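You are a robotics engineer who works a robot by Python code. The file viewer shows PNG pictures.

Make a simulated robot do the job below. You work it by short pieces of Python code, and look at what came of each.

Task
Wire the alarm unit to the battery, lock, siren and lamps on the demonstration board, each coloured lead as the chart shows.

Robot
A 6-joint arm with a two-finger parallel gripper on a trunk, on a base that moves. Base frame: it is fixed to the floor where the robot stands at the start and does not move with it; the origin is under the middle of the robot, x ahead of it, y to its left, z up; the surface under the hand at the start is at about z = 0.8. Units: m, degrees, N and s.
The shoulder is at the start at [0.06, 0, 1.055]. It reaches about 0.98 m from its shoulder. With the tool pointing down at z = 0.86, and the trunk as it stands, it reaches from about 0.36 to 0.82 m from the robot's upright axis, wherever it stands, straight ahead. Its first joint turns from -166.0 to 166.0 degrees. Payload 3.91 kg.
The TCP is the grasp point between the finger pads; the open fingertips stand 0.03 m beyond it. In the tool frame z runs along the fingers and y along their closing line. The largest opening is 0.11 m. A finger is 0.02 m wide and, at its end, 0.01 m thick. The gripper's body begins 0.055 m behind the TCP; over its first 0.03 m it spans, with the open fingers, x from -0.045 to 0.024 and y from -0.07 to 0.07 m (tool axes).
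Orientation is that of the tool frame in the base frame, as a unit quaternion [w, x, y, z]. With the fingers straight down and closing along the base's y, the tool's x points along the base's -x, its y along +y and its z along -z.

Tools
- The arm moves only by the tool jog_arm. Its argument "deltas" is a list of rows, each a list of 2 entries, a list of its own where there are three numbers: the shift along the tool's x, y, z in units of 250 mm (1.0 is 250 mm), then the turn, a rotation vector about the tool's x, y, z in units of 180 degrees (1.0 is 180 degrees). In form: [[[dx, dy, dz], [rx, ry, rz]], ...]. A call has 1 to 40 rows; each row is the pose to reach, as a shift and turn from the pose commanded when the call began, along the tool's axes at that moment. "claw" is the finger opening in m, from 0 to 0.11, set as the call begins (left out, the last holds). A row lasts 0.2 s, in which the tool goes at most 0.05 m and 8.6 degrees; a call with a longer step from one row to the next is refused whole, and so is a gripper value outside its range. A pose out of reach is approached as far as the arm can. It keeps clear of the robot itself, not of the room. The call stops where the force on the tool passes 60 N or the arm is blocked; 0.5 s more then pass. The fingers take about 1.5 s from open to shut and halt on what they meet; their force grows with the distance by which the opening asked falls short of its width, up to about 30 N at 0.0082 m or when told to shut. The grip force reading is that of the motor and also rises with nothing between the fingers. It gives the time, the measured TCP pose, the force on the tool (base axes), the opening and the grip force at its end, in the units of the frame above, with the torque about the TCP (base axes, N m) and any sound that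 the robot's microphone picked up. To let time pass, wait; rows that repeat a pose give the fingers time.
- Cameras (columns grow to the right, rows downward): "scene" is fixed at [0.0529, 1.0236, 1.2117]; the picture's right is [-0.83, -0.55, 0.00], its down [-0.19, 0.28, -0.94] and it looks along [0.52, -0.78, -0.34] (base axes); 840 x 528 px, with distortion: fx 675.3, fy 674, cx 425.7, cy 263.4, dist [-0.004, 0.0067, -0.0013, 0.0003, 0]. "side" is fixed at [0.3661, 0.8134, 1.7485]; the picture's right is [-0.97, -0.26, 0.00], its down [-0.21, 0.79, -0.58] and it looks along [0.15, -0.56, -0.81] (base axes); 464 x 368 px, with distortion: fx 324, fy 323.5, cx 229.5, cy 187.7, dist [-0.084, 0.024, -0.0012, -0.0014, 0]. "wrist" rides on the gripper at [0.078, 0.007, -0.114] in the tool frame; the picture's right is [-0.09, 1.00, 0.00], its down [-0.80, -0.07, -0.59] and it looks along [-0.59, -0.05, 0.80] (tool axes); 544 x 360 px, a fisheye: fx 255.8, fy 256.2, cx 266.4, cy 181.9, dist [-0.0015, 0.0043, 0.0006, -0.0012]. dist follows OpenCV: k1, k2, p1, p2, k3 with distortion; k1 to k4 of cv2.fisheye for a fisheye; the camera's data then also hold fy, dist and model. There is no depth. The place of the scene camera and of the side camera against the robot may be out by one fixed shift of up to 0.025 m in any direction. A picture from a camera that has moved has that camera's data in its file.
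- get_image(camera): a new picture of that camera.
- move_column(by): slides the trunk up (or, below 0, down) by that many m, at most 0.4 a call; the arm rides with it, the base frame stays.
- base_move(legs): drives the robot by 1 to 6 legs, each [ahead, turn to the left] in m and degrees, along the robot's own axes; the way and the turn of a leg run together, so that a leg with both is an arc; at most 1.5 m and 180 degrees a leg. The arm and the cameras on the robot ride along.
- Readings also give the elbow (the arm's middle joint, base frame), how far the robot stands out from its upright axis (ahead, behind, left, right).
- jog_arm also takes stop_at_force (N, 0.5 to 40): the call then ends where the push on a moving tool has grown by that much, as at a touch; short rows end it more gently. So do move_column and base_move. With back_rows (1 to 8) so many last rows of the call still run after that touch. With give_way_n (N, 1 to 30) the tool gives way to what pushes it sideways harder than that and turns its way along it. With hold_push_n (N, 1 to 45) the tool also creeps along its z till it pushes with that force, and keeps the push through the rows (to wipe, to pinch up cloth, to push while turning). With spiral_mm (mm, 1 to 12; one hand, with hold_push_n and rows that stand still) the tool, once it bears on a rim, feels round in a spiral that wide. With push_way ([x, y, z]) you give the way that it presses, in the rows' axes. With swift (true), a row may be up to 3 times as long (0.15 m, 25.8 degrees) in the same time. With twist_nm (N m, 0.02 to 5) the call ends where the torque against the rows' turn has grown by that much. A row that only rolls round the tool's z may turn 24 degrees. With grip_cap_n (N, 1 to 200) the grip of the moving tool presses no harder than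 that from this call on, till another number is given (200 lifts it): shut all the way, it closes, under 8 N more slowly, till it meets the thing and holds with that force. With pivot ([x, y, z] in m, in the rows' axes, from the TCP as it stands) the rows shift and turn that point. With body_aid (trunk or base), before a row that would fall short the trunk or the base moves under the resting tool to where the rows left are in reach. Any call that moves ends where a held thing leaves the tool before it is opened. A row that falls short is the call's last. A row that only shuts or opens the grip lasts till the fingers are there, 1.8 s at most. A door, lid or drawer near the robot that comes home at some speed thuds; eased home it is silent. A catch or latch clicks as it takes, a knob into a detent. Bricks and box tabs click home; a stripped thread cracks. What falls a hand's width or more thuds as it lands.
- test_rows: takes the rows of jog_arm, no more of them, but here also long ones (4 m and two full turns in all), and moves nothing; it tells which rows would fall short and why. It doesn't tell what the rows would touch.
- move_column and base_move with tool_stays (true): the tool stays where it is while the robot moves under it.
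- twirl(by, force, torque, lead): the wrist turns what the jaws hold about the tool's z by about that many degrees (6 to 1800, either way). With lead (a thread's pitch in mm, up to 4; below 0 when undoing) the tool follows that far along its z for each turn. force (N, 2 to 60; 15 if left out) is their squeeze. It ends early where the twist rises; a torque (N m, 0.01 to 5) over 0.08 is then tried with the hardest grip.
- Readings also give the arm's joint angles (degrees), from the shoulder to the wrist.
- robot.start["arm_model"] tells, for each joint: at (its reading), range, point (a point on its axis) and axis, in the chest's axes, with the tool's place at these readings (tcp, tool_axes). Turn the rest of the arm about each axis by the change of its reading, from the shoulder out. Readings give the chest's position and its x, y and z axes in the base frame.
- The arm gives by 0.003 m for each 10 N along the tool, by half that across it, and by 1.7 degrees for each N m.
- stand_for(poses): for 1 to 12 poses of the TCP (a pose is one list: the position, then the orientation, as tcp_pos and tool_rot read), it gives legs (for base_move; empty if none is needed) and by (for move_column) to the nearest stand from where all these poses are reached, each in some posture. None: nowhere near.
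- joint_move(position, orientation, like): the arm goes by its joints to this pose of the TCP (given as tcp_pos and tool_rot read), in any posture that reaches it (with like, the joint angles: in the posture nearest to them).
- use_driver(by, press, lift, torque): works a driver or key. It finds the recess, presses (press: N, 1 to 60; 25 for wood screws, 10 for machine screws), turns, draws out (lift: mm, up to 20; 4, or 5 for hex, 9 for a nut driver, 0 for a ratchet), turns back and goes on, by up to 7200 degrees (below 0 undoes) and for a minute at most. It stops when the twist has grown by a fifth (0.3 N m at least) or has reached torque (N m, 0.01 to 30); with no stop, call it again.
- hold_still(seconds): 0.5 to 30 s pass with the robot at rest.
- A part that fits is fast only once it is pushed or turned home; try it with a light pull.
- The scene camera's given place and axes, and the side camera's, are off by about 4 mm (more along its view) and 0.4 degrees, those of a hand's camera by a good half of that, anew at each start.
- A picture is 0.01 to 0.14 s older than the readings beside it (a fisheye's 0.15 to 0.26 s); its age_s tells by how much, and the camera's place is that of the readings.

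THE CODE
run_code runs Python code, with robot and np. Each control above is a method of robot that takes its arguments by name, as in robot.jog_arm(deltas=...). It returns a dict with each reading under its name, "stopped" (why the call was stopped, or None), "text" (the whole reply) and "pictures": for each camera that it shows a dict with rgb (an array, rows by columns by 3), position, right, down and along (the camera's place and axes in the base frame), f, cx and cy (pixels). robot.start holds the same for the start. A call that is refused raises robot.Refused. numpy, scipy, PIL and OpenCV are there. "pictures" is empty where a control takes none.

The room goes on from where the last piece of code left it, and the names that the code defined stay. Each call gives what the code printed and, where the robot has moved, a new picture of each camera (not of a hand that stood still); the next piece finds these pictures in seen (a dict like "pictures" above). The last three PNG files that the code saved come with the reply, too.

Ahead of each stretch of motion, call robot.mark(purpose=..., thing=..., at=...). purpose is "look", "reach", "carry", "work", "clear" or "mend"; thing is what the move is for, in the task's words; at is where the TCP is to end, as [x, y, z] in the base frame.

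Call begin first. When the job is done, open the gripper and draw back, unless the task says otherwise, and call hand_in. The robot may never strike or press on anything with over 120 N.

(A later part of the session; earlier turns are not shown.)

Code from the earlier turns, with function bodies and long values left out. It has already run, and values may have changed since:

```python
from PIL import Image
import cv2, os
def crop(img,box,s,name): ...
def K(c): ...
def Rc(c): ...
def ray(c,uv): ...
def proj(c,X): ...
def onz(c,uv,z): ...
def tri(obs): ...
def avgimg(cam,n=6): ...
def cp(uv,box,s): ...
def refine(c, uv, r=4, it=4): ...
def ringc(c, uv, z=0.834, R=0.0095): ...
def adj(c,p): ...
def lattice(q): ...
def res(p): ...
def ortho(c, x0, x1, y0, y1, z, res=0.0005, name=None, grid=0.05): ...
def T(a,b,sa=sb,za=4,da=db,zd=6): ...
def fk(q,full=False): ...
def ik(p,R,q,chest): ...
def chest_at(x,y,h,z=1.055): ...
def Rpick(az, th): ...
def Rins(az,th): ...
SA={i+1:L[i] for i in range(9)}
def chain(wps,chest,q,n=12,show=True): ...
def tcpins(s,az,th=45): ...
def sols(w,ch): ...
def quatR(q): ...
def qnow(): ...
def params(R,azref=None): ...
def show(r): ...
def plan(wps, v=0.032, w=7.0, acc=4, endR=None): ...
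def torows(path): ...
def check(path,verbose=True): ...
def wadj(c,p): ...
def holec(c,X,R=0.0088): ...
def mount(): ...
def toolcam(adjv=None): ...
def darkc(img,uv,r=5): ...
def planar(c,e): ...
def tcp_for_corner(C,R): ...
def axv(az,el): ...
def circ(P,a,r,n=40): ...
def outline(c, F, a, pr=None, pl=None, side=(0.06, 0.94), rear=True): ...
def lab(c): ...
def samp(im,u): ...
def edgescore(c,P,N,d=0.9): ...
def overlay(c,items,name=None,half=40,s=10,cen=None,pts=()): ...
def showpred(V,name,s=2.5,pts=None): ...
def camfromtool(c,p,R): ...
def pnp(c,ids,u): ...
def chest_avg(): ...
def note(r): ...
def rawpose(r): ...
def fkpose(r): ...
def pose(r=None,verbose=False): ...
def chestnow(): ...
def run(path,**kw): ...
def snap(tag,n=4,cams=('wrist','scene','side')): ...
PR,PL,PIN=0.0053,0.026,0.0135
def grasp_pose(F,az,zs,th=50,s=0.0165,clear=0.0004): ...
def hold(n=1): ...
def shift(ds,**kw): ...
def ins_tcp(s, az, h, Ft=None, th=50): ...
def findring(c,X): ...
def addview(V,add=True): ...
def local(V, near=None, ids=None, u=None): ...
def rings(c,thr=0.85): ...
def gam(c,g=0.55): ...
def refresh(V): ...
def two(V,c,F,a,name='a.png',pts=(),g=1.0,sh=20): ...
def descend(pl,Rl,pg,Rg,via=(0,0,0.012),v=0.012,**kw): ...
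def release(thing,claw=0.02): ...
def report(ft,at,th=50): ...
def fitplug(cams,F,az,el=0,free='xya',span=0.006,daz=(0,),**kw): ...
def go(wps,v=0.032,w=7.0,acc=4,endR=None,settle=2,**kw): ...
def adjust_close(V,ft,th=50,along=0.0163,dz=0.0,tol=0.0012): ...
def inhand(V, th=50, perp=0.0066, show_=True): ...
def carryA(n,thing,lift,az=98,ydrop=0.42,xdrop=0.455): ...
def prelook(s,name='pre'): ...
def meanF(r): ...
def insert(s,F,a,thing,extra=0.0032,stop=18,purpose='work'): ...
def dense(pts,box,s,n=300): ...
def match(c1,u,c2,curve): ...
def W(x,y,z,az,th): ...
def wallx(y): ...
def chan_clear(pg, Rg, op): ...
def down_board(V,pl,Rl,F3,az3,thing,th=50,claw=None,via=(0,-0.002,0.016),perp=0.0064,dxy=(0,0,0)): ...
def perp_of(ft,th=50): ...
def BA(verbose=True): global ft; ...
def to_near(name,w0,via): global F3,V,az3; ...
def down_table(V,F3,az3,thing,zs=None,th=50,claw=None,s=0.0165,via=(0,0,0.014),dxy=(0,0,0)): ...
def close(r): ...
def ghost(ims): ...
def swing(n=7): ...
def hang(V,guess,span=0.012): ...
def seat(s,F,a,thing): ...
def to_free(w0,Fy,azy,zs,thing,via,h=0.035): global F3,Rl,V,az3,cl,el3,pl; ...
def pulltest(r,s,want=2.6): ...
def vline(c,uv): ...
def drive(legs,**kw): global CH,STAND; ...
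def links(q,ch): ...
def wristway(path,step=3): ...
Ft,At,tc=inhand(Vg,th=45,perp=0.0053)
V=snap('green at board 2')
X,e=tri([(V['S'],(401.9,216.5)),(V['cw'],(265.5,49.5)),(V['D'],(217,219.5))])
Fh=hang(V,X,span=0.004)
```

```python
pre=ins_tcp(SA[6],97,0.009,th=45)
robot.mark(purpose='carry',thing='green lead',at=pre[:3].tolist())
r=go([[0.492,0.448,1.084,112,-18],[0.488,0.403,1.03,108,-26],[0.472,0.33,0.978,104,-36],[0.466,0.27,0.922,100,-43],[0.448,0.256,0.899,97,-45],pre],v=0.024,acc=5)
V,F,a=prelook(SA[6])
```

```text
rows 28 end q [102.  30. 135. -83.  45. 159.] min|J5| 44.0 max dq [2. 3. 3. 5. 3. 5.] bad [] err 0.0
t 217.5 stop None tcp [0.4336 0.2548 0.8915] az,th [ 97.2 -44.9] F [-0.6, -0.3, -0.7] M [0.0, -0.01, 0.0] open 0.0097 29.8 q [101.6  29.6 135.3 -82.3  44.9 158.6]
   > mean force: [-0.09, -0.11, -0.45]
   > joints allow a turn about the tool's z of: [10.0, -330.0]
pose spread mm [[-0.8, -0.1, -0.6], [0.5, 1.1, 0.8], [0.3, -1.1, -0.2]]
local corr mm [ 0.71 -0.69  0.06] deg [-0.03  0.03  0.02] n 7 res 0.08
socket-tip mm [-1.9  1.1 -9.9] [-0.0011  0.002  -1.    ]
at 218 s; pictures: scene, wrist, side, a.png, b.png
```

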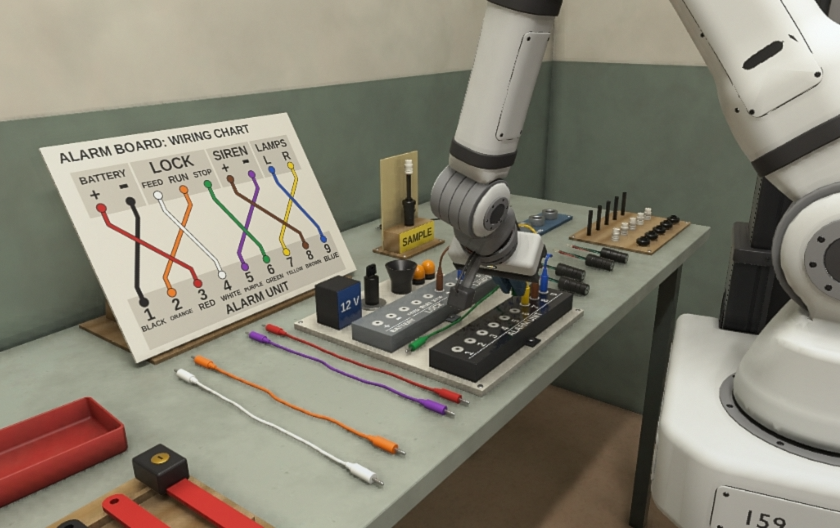

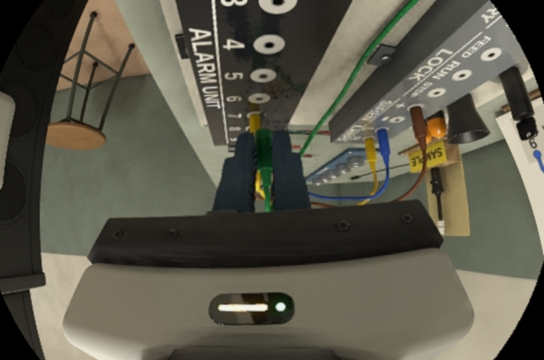

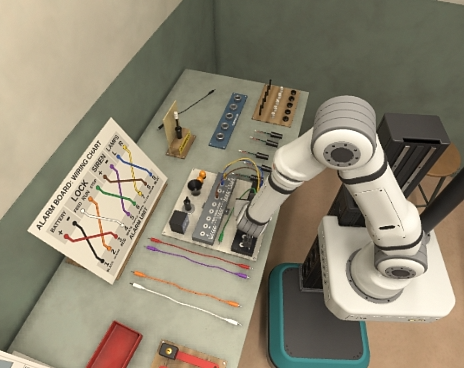

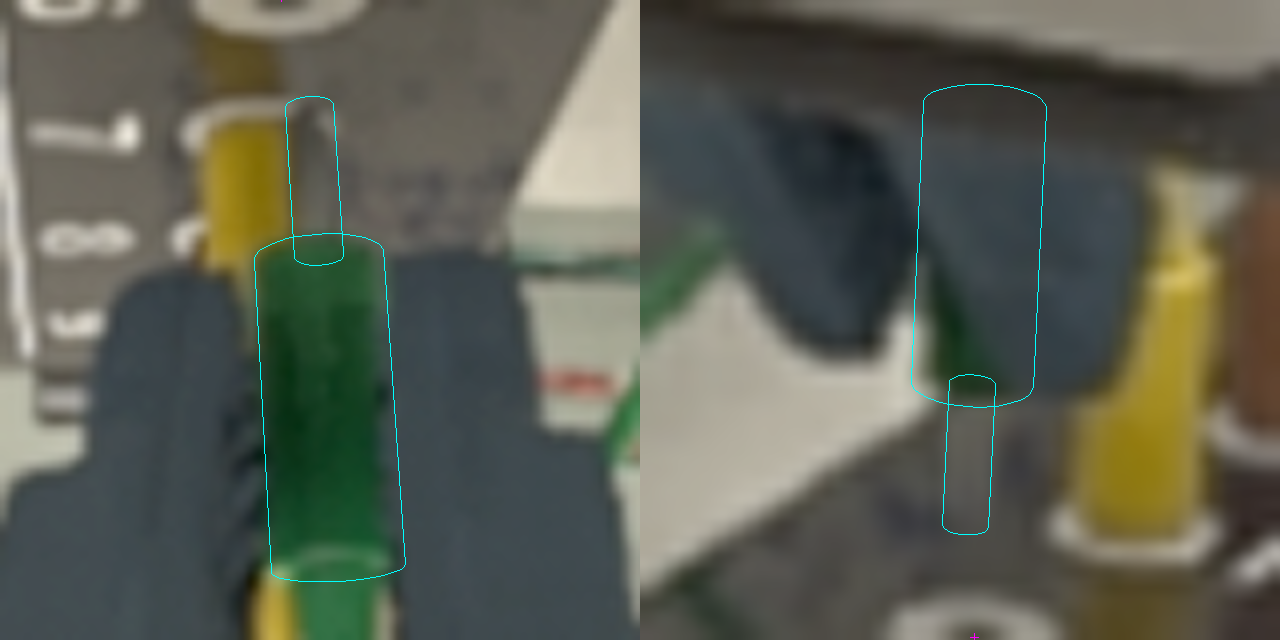

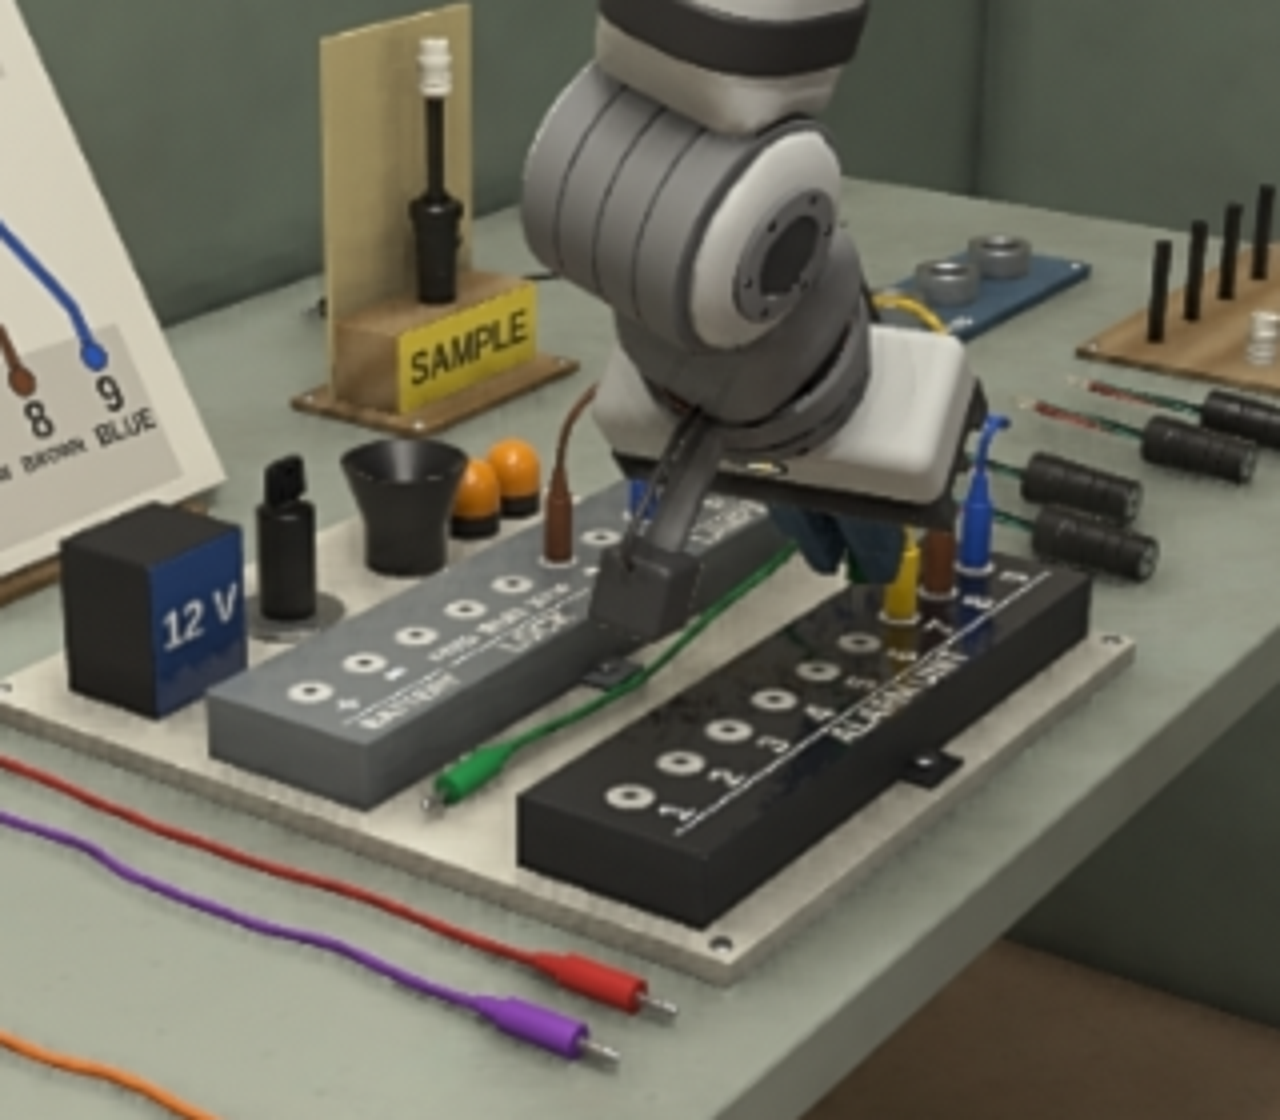

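```python
g0=onz(V['S'],(300+447/4,150+790/4),0.8155);print(g0)
Fy,azy,ely,sc=fitplug([V['S'],V['D']],g0,88,daz=(-8,0,8));print(Fy,azy,sc,wallx(Fy[1]))
assert 0.488<Fy[0]<0.517
seat(SA[6],F,a,'green lead')
```

```text
[0.5141 0.3718 0.8155]
[0.5146 0.3722 0.8155] 90.18888401098057 58.00844 (np.float64(0.4709297606737001), np.float64(0.5309297606737001))
t 219.4 stop stopped in row 7: the force on the tool changed by as much as was asked; the commanded pose now lies on the row's line, as far along as the tool got tcp [0.4322 0.2559 0.8806] az,th [ 97.2 -45.5] F [1.2, -0.3, 2.0] M [-0.05, -0.07, 0.02] open 0.0097 29.9 q [101.1  31.5 135.5 -84.1  45.4 161.5]
   > joints allow a turn about the tool's z of: [10.0, -330.0]
   > stopped in row 7: the force on the tool changed by as much as was asked; the commanded pose now lies on the row's line, as far along as the tool got
pose spread mm [[-0.5, -0.3, -0.5], [-0.2, 1.6, 0.8], [0.6, -1.3, -0.3]]
local corr mm [-0.43  0.19  0.  ] deg [-0.13 -0.01 -0.04] n 7 res 0.15
face-socket mm [-0.6  0.5 12.7]
Traceback (most recent call last):
  File "code92", line 5, in <module>
    seat(SA[6],F,a,'green lead')
    ~~~~^^^^^^^^^^^^^^^^^^^^^^^^
  File "code69", line 4, in seat
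    assert 'snap' in r['text']
           ^^^^^^^^^^^^^^^^^^^
AssertionError
at 219 s; pictures: scene, wrist, side, a.png
```

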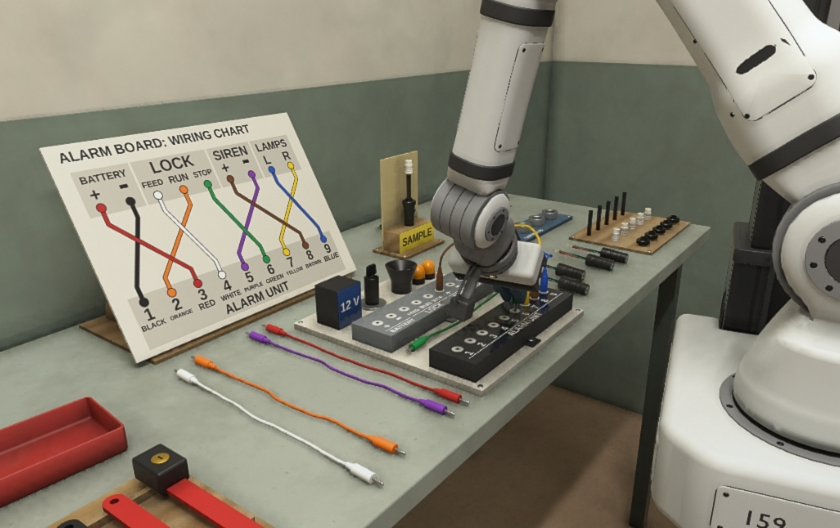

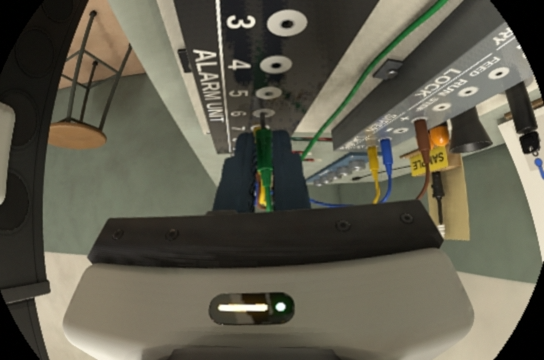

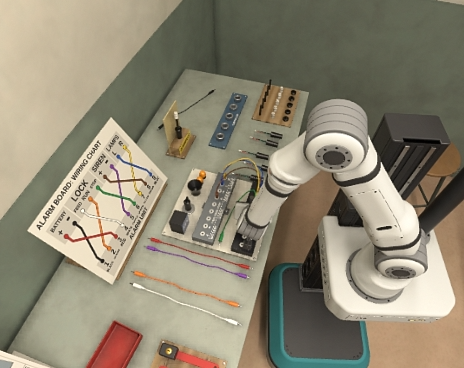

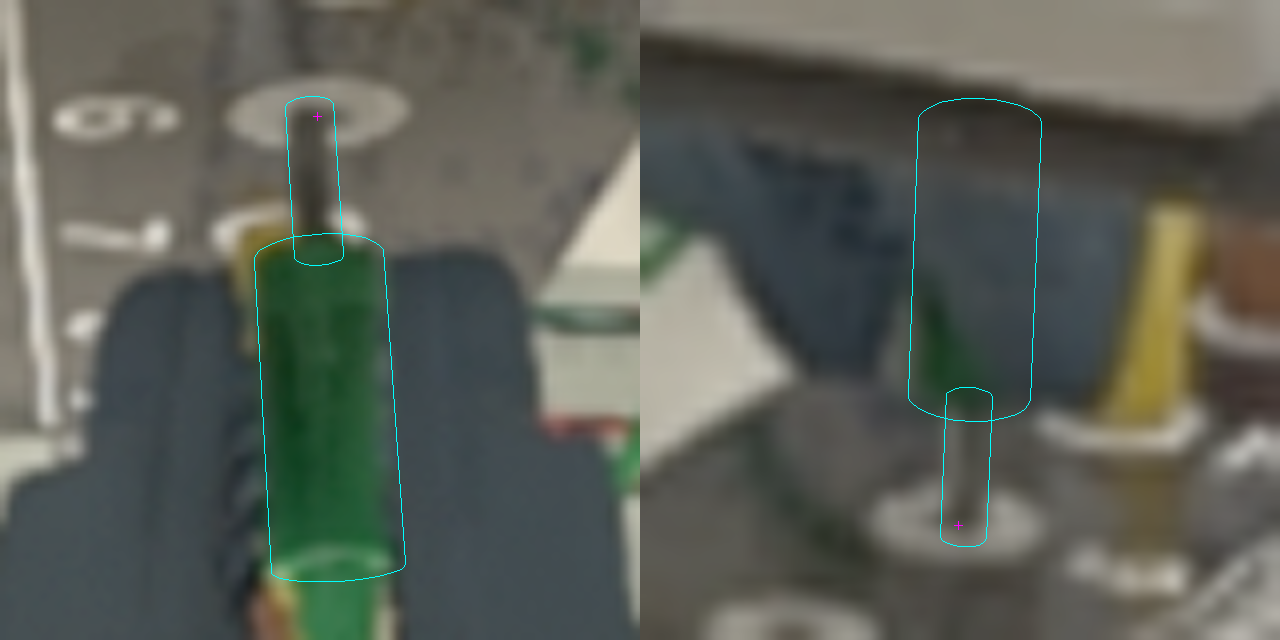

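```python
V=snap('rim',n=8);pl,Rl,cl=local(V);F=pl+Rl@Ft;a=Rl@At
print('tip-socket',np.round((F+a*PIN-SA[6])*1000,2),a)
def zoom(c,P,half=14,s=28,g=0.7,pts=(),circs=()):
    u=proj(c,np.array(P));x0,y0=np.round(u).astype(int)-half
    im=c['rgb'][y0:y0+2*half,x0:x0+2*half].astype(float);im=(im-im.min())/(im.max()-im.min());im=(im**g*255).astype(np.uint8)
    im=cv2.resize(im,None,fx=s,fy=s,interpolation=cv2.INTER_CUBIC)
    px=lambda Q:np.round((proj(c,Q)-[x0,y0]+.5)*s-.5).astype(np.int32)
    for Q in pts: cv2.drawMarker(im,tuple(px(np.array(Q)).tolist()),(255,0,255),cv2.MARKER_CROSS,9,1)
    for Q,aa,rr in circs: cv2.polylines(im,[px(circ(np.array(Q),aa,rr))],True,(0,255,255),1)
    return im
up=np.array([0,0,1.])
Image.fromarray(np.hstack([zoom(cl,SA[6]+[0,0,0.004],half=16,s=24,pts=[SA[6]],circs=[(SA[6],up,0.007)]),zoom(V['S'],SA[6]+[0,0,0.005],half=12,s=32,pts=[SA[6]],circs=[(SA[6],up,0.007)])])).save('a.png')
```

```text
pose spread mm [[-0.5, -0.3, -0.5], [-0.2, 1.6, 0.8], [0.6, -1.3, -0.3]]
local corr mm [-0.43  0.19  0.  ] deg [-0.13 -0.01 -0.04] n 7 res 0.15
tip-socket [-0.66  0.35 -0.8 ] [-0.0016 -0.0109 -0.9999]
at 219 s; pictures: a.png
```

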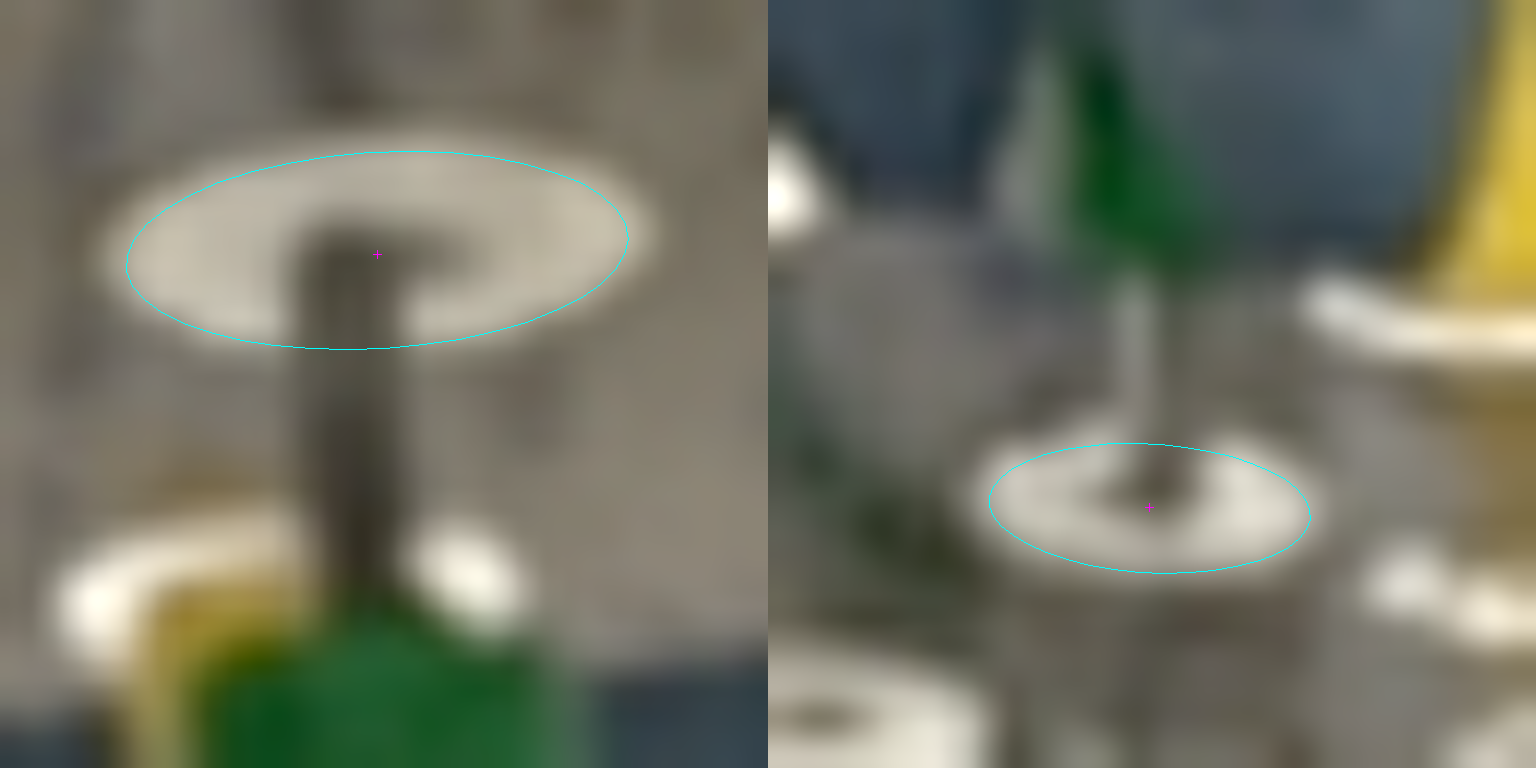

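```python
p=pose()[0]
robot.mark(purpose='mend',thing='green lead',at=(p+[0.0009,-0.0004,0.0012]).tolist())
r=shift([[0.0009,-0.0004,0.0015]]*3)
V=snap('rim2',n=8);pl,Rl,cl=local(V);F=pl+Rl@Ft;a=Rl@At
print('tip-socket',np.round((F+a*PIN-SA[6])*1000,2),a)
def z2(V,cl,s,name='a.png'): Image.fromarray(np.hstack([zoom(cl,s+[0,0,0.004],half=16,s=24,pts=[s],circs=[(s,up,0.007)]),zoom(V['S'],s+[0,0,0.005],half=12,s=32,pts=[s],circs=[(s,up,0.007)])])).save(name)
z2(V,cl,SA[6])
```

```text
t 220.1 stop None tcp [0.4313 0.2562 0.8821] az,th [ 97.1 -44.8] F [0.5, -0.1, -0.9] M [0.0, 0.01, 0.0] open 0.0097 30.4 q [101.5  31.1 135.6 -83.9  44.6 161.1]
   > mean force: [0.01, -0.33, -0.29]
   > joints allow a turn about the tool's z of: [10.0, -330.0]
pose spread mm [[-0.7, -0.1, -0.0], [0.2, 0.7, -0.4], [0.6, -0.6, 0.4]]
local corr mm [ 0.16 -0.72 -0.65] deg [-0.01 -0.    0.04] n 7 res 0.2
tip-socket [-0.84  0.41 -0.22] [ 0.0002  0.0042 -1.    ]
at 220 s; pictures: scene, wrist, side, a.png
```

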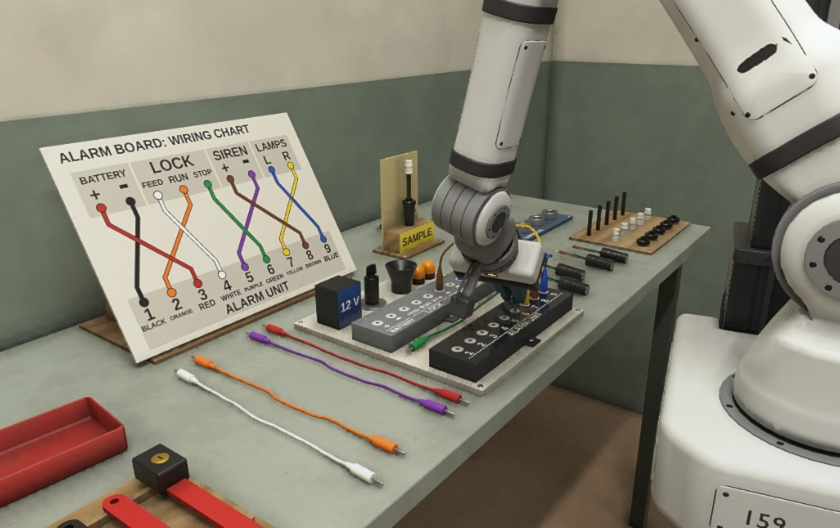

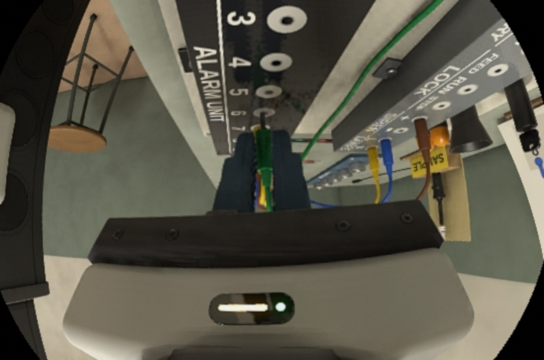

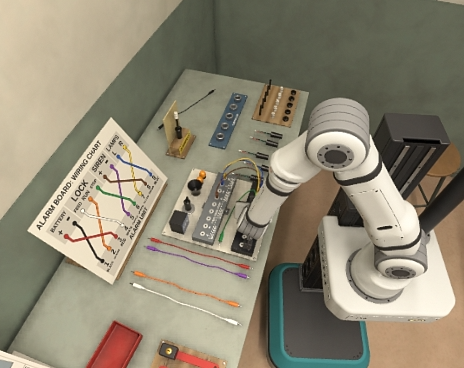

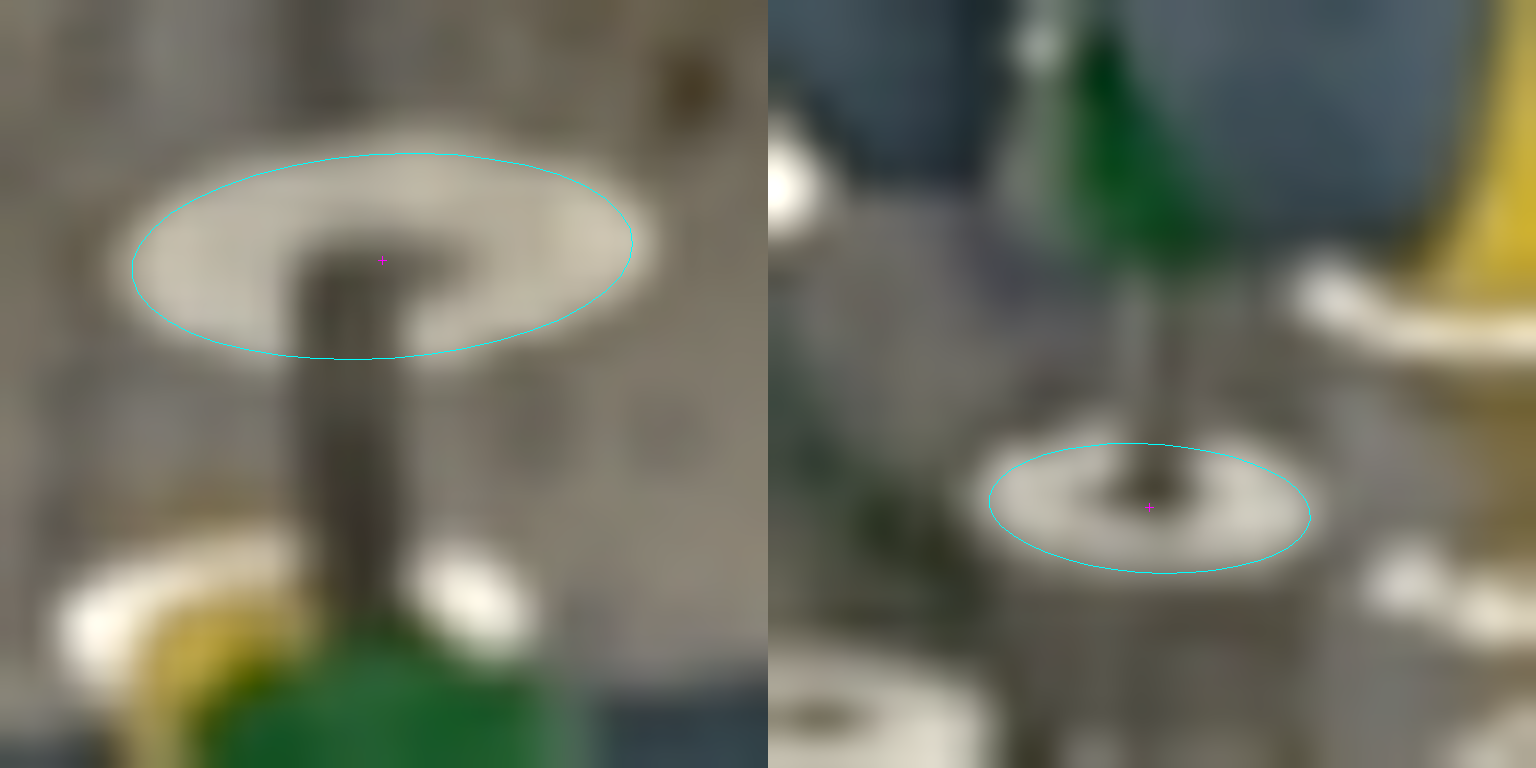

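```python
def press(s,dxy,h0,thing,extra=0.0032,stop=18,purpose='work'):
    p=pose()[0];robot.mark(purpose=purpose,thing=thing,at=(p+[dxy[0],dxy[1],-h0-PIN]).tolist())
    zs=[0,0]+list(np.linspace(h0+0.001,h0+PIN+extra,7));zs+=[zs[-1]]*2
    r=shift([[dxy[0],dxy[1],-z] for z in zs],stop_at_force=stop)
    V=snap('home',cams=('wrist','scene'));pl,Rl,cl=local(V);F=pl+Rl@Ft
    print('face-socket mm',np.round((F-s)*1000,1));two(V,cl,F,Rl@At,pts=[s],g=0.65)
    return r,V
r,V=press(SA[6],(0.0010,-0.0003),0.0002,'green lead')
if 'snap' in r['text']: r=pulltest(r,SA[6])
```

```text
t 222.5 stop None tcp [0.4329 0.2553 0.8676] az,th [ 97.2 -45.4] F [-0.8, -0.4, 7.4] M [-0.2, -0.03, 0.0] open 0.0097 30.0 q [101.3  33.8 135.1 -86.3  45.1 164.5]
   > mean force: [-0.06, 0.06, 8.14]
   > joints allow a turn about the tool's z of: [0.0, -330.0]
   > heard: snap
pose spread mm [[-0.6, 0.4, -0.8], [0.4, 1.1, -0.1], [0.2, -1.4, 0.9]]
local corr mm [-0.07 -0.81 -0.23] deg [-0.08  0.02 -0.  ] n 6 res 0.6
face-socket mm [ 0.5 -1.  -0.6]
t 223.6 stop None tcp [0.4332 0.2549 0.8677] az,th [ 97.1 -44.8] F [-0.5, 0.4, -4.3] M [0.07, 0.01, 0.0] open 0.0097 30.4 q [101.6  33.5 135.1 -86.   44.5 163.8]
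   > mean force: [-0.28, -0.09, -3.25]
   > joints allow a turn about the tool's z of: [0.0, -330.0]
pose spread mm [[-0.8, 0.4, -0.7], [-0.0, 1.1, 0.2], [0.8, -1.5, 0.5]]
local corr mm [-0.34 -0.75 -0.15] deg [-0.06 -0.01  0.04] n 6 res 0.57
face-socket mm [ 0.5 -1.  -0.6]
at 224 s; pictures: scene, wrist, side, a.png
```

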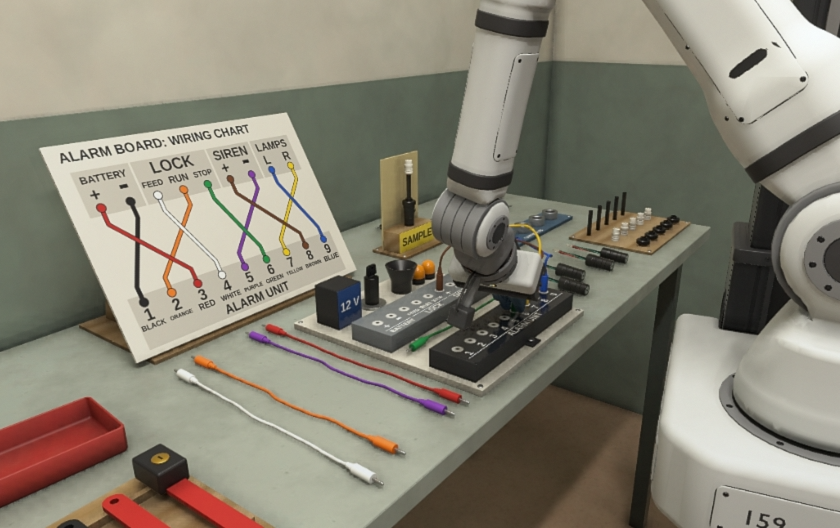

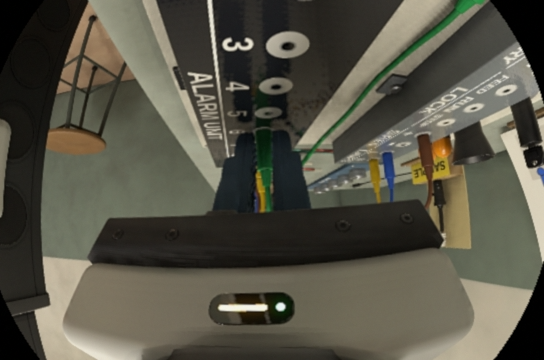

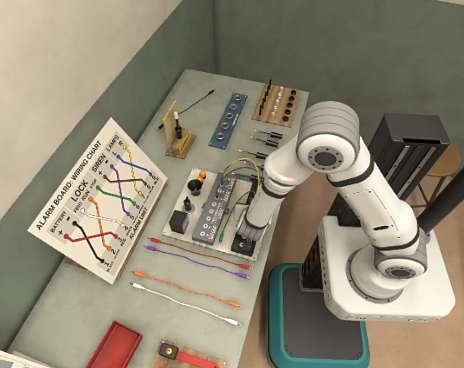

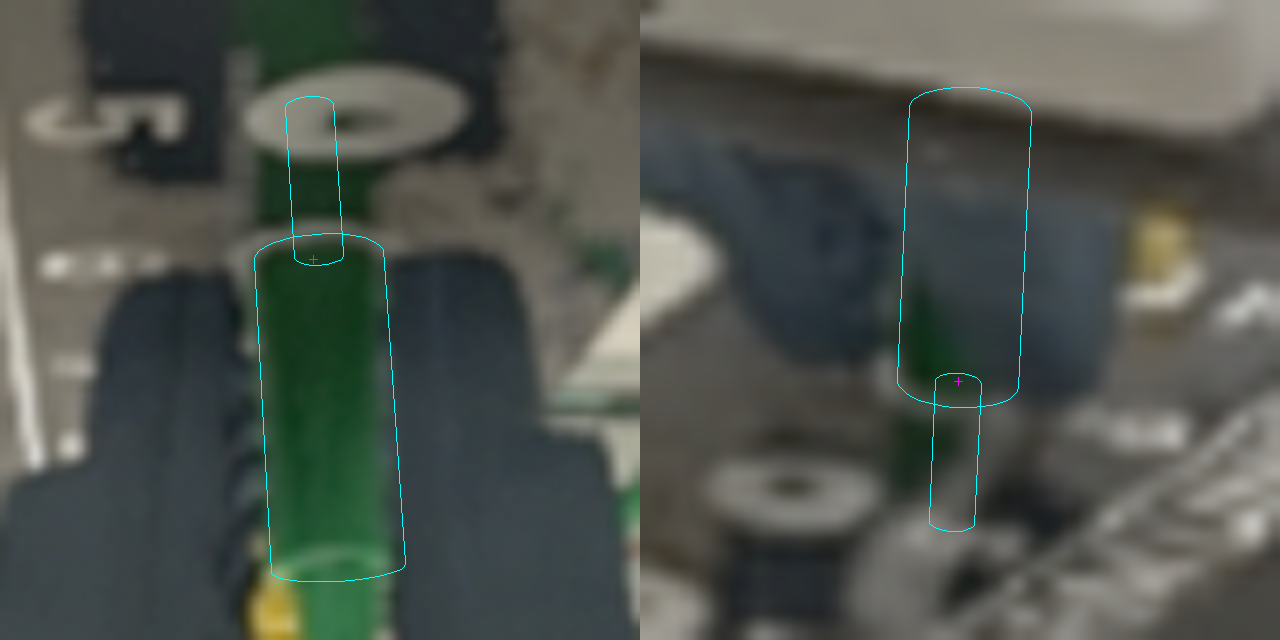

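```python
V=snap('A6 in',n=8);pl,Rl,cl=local(V)
Fy,azy,ely,sc=fitplug([V['S'],V['D']],Fy,88,daz=(-8,0,8));print(Fy,azy,sc,wallx(Fy[1]))
crop(V['wrist']['rgb'],(280,0,520,180),5,'a.png')
crop(V['scene']['rgb'],(390,270,530,370),9,'b.png')
crop(V['side']['rgb'],(195,180,265,260),12,'c.png')
```

```text
pose spread mm [[-0.8, 0.4, -0.7], [-0.0, 1.1, 0.2], [0.8, -1.5, 0.5]]
local corr mm [-0.34 -0.75 -0.15] deg [-0.06 -0.01  0.03] n 6 res 0.57
[0.5133 0.3726 0.8155] 91.7194304737103 57.050987 (np.float64(0.47094627700918584), np.float64(0.5309462770091858))
at 224 s; pictures: a.png, b.png, c.png
```

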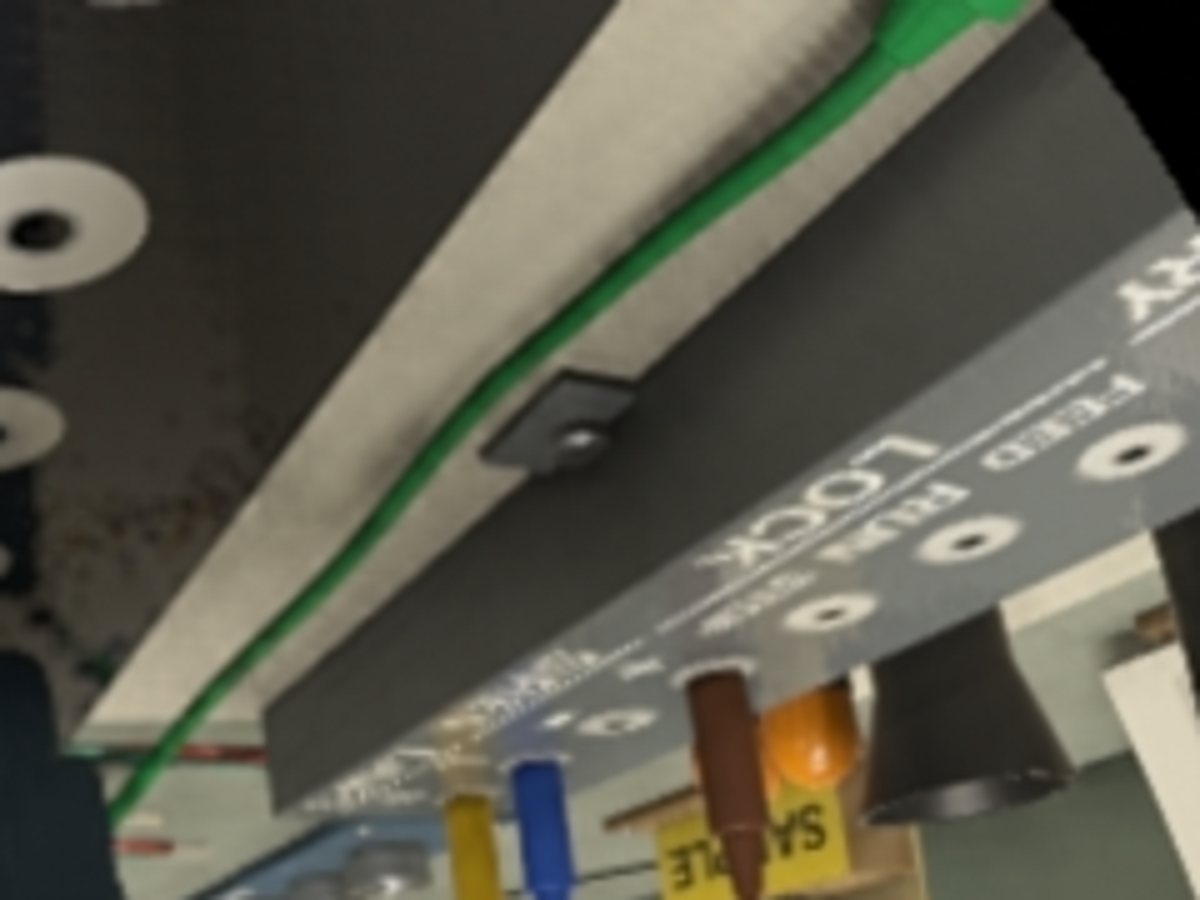

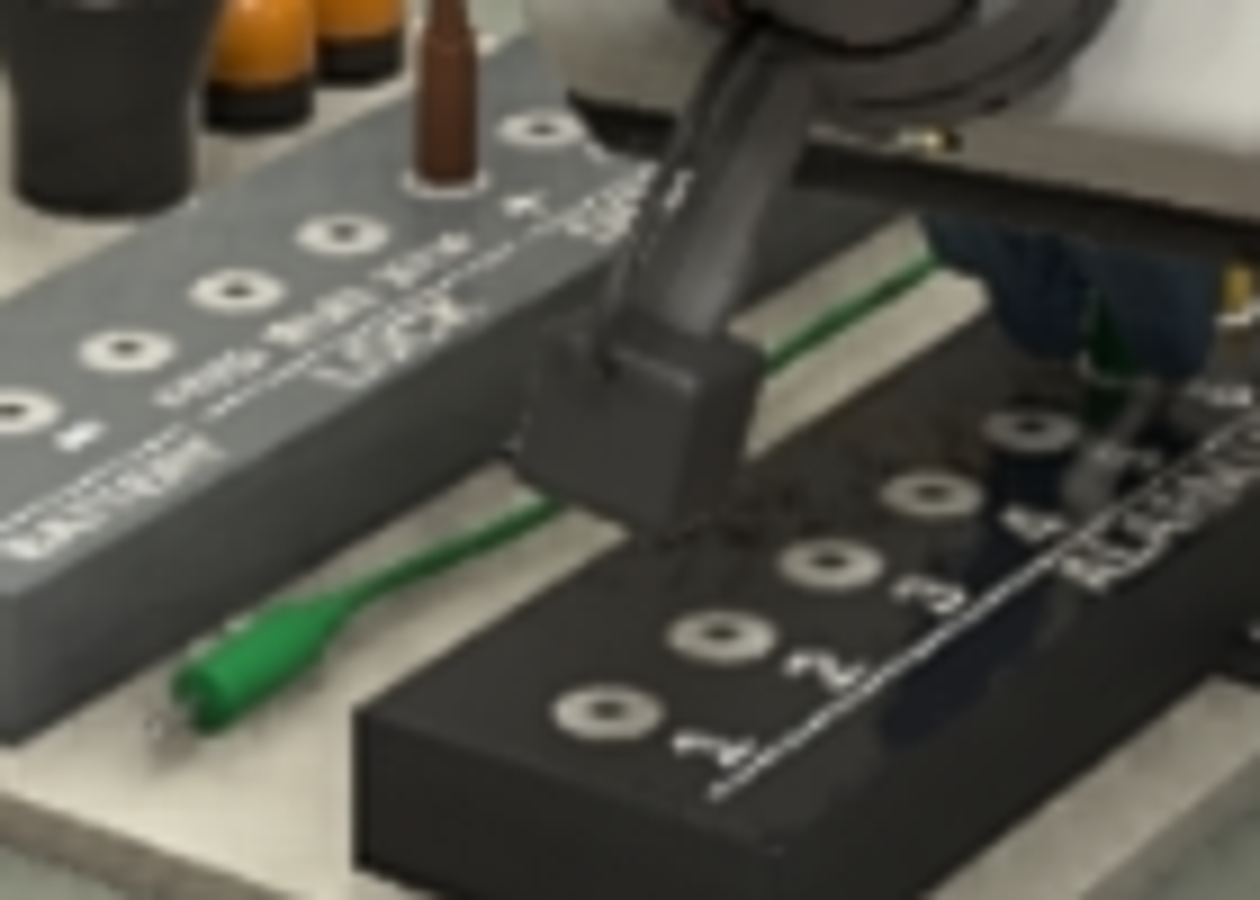

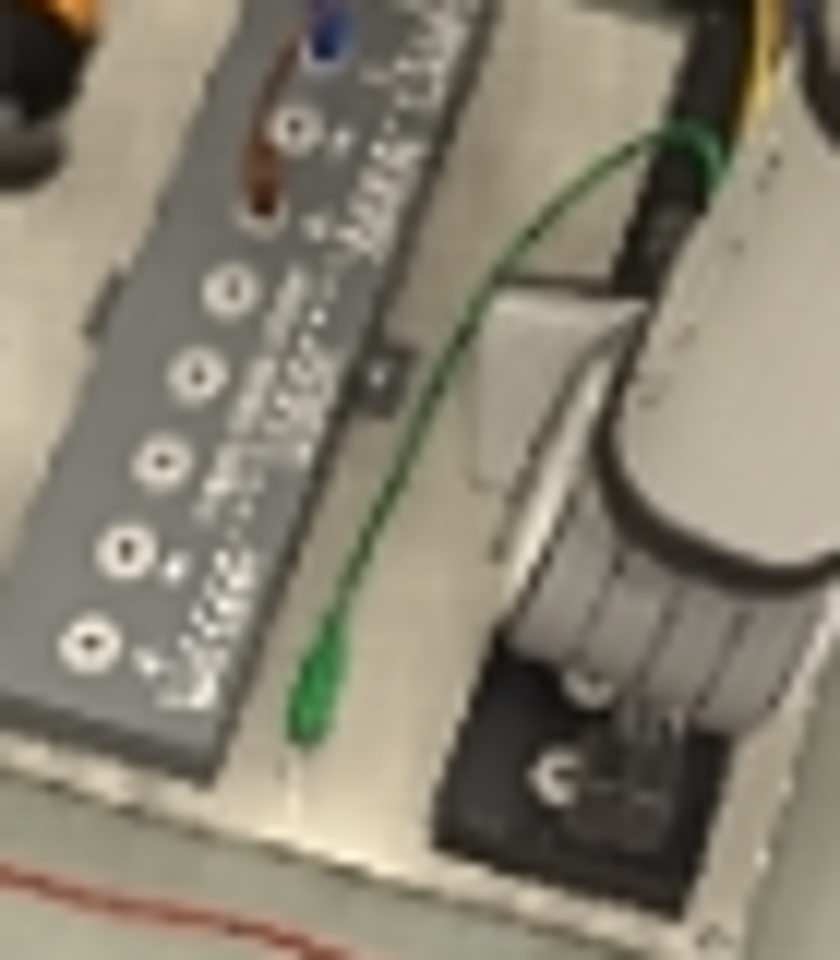

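```python
cur=dense([(335,620),(365,550),(400,470),(435,380),(490,290),(560,205),(630,150),(680,130)],(195,180,265,260),12)
for q in [(890,58),(800,130),(700,215),(600,292),(490,390),(420,475),(340,570),(260,645),(180,735),(120,805)]:
    X,e=match(cl,cp(q,(280,0,520,180),5),V['D'],cur);print(X,e,'wall gap',round((wallx(X[1])[1]-X[0])*1000,1))
```

```text
[0.5134 0.3362 0.8167] 0.04 wall gap 16.0
[0.5124 0.3232 0.8156] 0.09 wall gap 16.5
[0.5108 0.3071 0.8149] 0.13 wall gap 17.3
[0.5093 0.2889 0.8131] 0.08 wall gap 18.1
[0.5081 0.2627 0.8113] 0.05 wall gap 18.2
[0.5047 0.2453 0.8152] 0.03 wall gap 20.9
[0.498  0.2276 0.8222] 0.11 wall gap 26.8
[0.4903 0.2105 0.8277] 0.14 wall gap 33.8
[0.4795 0.1971 0.8381] 0.05 wall gap 44.1
[0.47   0.191  0.8479] 0.18 wall gap 53.3
at 224 s; pictures: none, as the robot has not moved
```

```python
Rs=Rpick(88,22);Cc=np.array([0.5078,0.316,0.8116]);ps=tcp_for_corner(Cc,Rs);print(ps,chan_clear(ps,Rs,0.018))
w0=release('green lead',claw=0.018)
robot.mark(purpose='reach',thing='green lead',at=ps.tolist())
r=go([w0,[0.462,0.325,0.925,92,-12],np.r_[ps+[-0.004,0,0.05],88,16],np.r_[ps+[0,0,0.03],88,22]])
V=snap('over cable');pl,Rl,cl=local(V)
F3,az3,el3,_=fitplug([cl],np.array(Fy),azy,span=0.006);print(F3,az3)
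two(V,cl,F3,axv(az3,0));crop(V['scene']['rgb'],(300,150,620,430),4,'b.png');crop(V['wrist']['rgb'],(180,40,360,220),6,'c.png')
```

```text
[0.5077 0.314  0.8432] [ 1.9 20.1  1.7 20.2  1.8 20.1]
t 224.4 stop None tcp [0.4329 0.2555 0.8674] az,th [ 97.1 -44.8] F [0.0, -0.2, -0.1] M [0.01, 0.02, 0.01] open 0.0177 0.1 q [101.5  33.5 135.1 -85.9  44.5 163.8]
   > joints allow a turn about the tool's z of: [0.0, -330.0]
rows 17 end q [121.  35. 114.  32.  42.  46.] min|J5| 33.0 max dq [ 3.  3.  3. 12.  3. 12.] bad [] err 0.0
t 227.9 stop None tcp [0.5096 0.3154 0.8719] az,th [88.1 21.7] F [-0.3, -0.8, 0.3] M [-0.01, -0.01, 0.02] open 0.0177 0.1 q [120.9  35.  114.3  31.7  42.   46.4]
   > mean force: [0.34, -0.01, -0.42]
   > joints allow a turn about the tool's z of: [120.0, -220.0]
pose spread mm [[0.8, 0.4, -0.0], [-0.3, -0.3, 0.3], [-0.5, -0.1, -0.3]]
local corr mm [-0.78 -1.7   0.2 ] deg [ 0.05  0.   -0.04] n 7 res 0.3
[0.5129 0.373  0.8155] 90.83260178447878
at 228 s; pictures: scene, wrist, side, a.png, b.png, c.png
```

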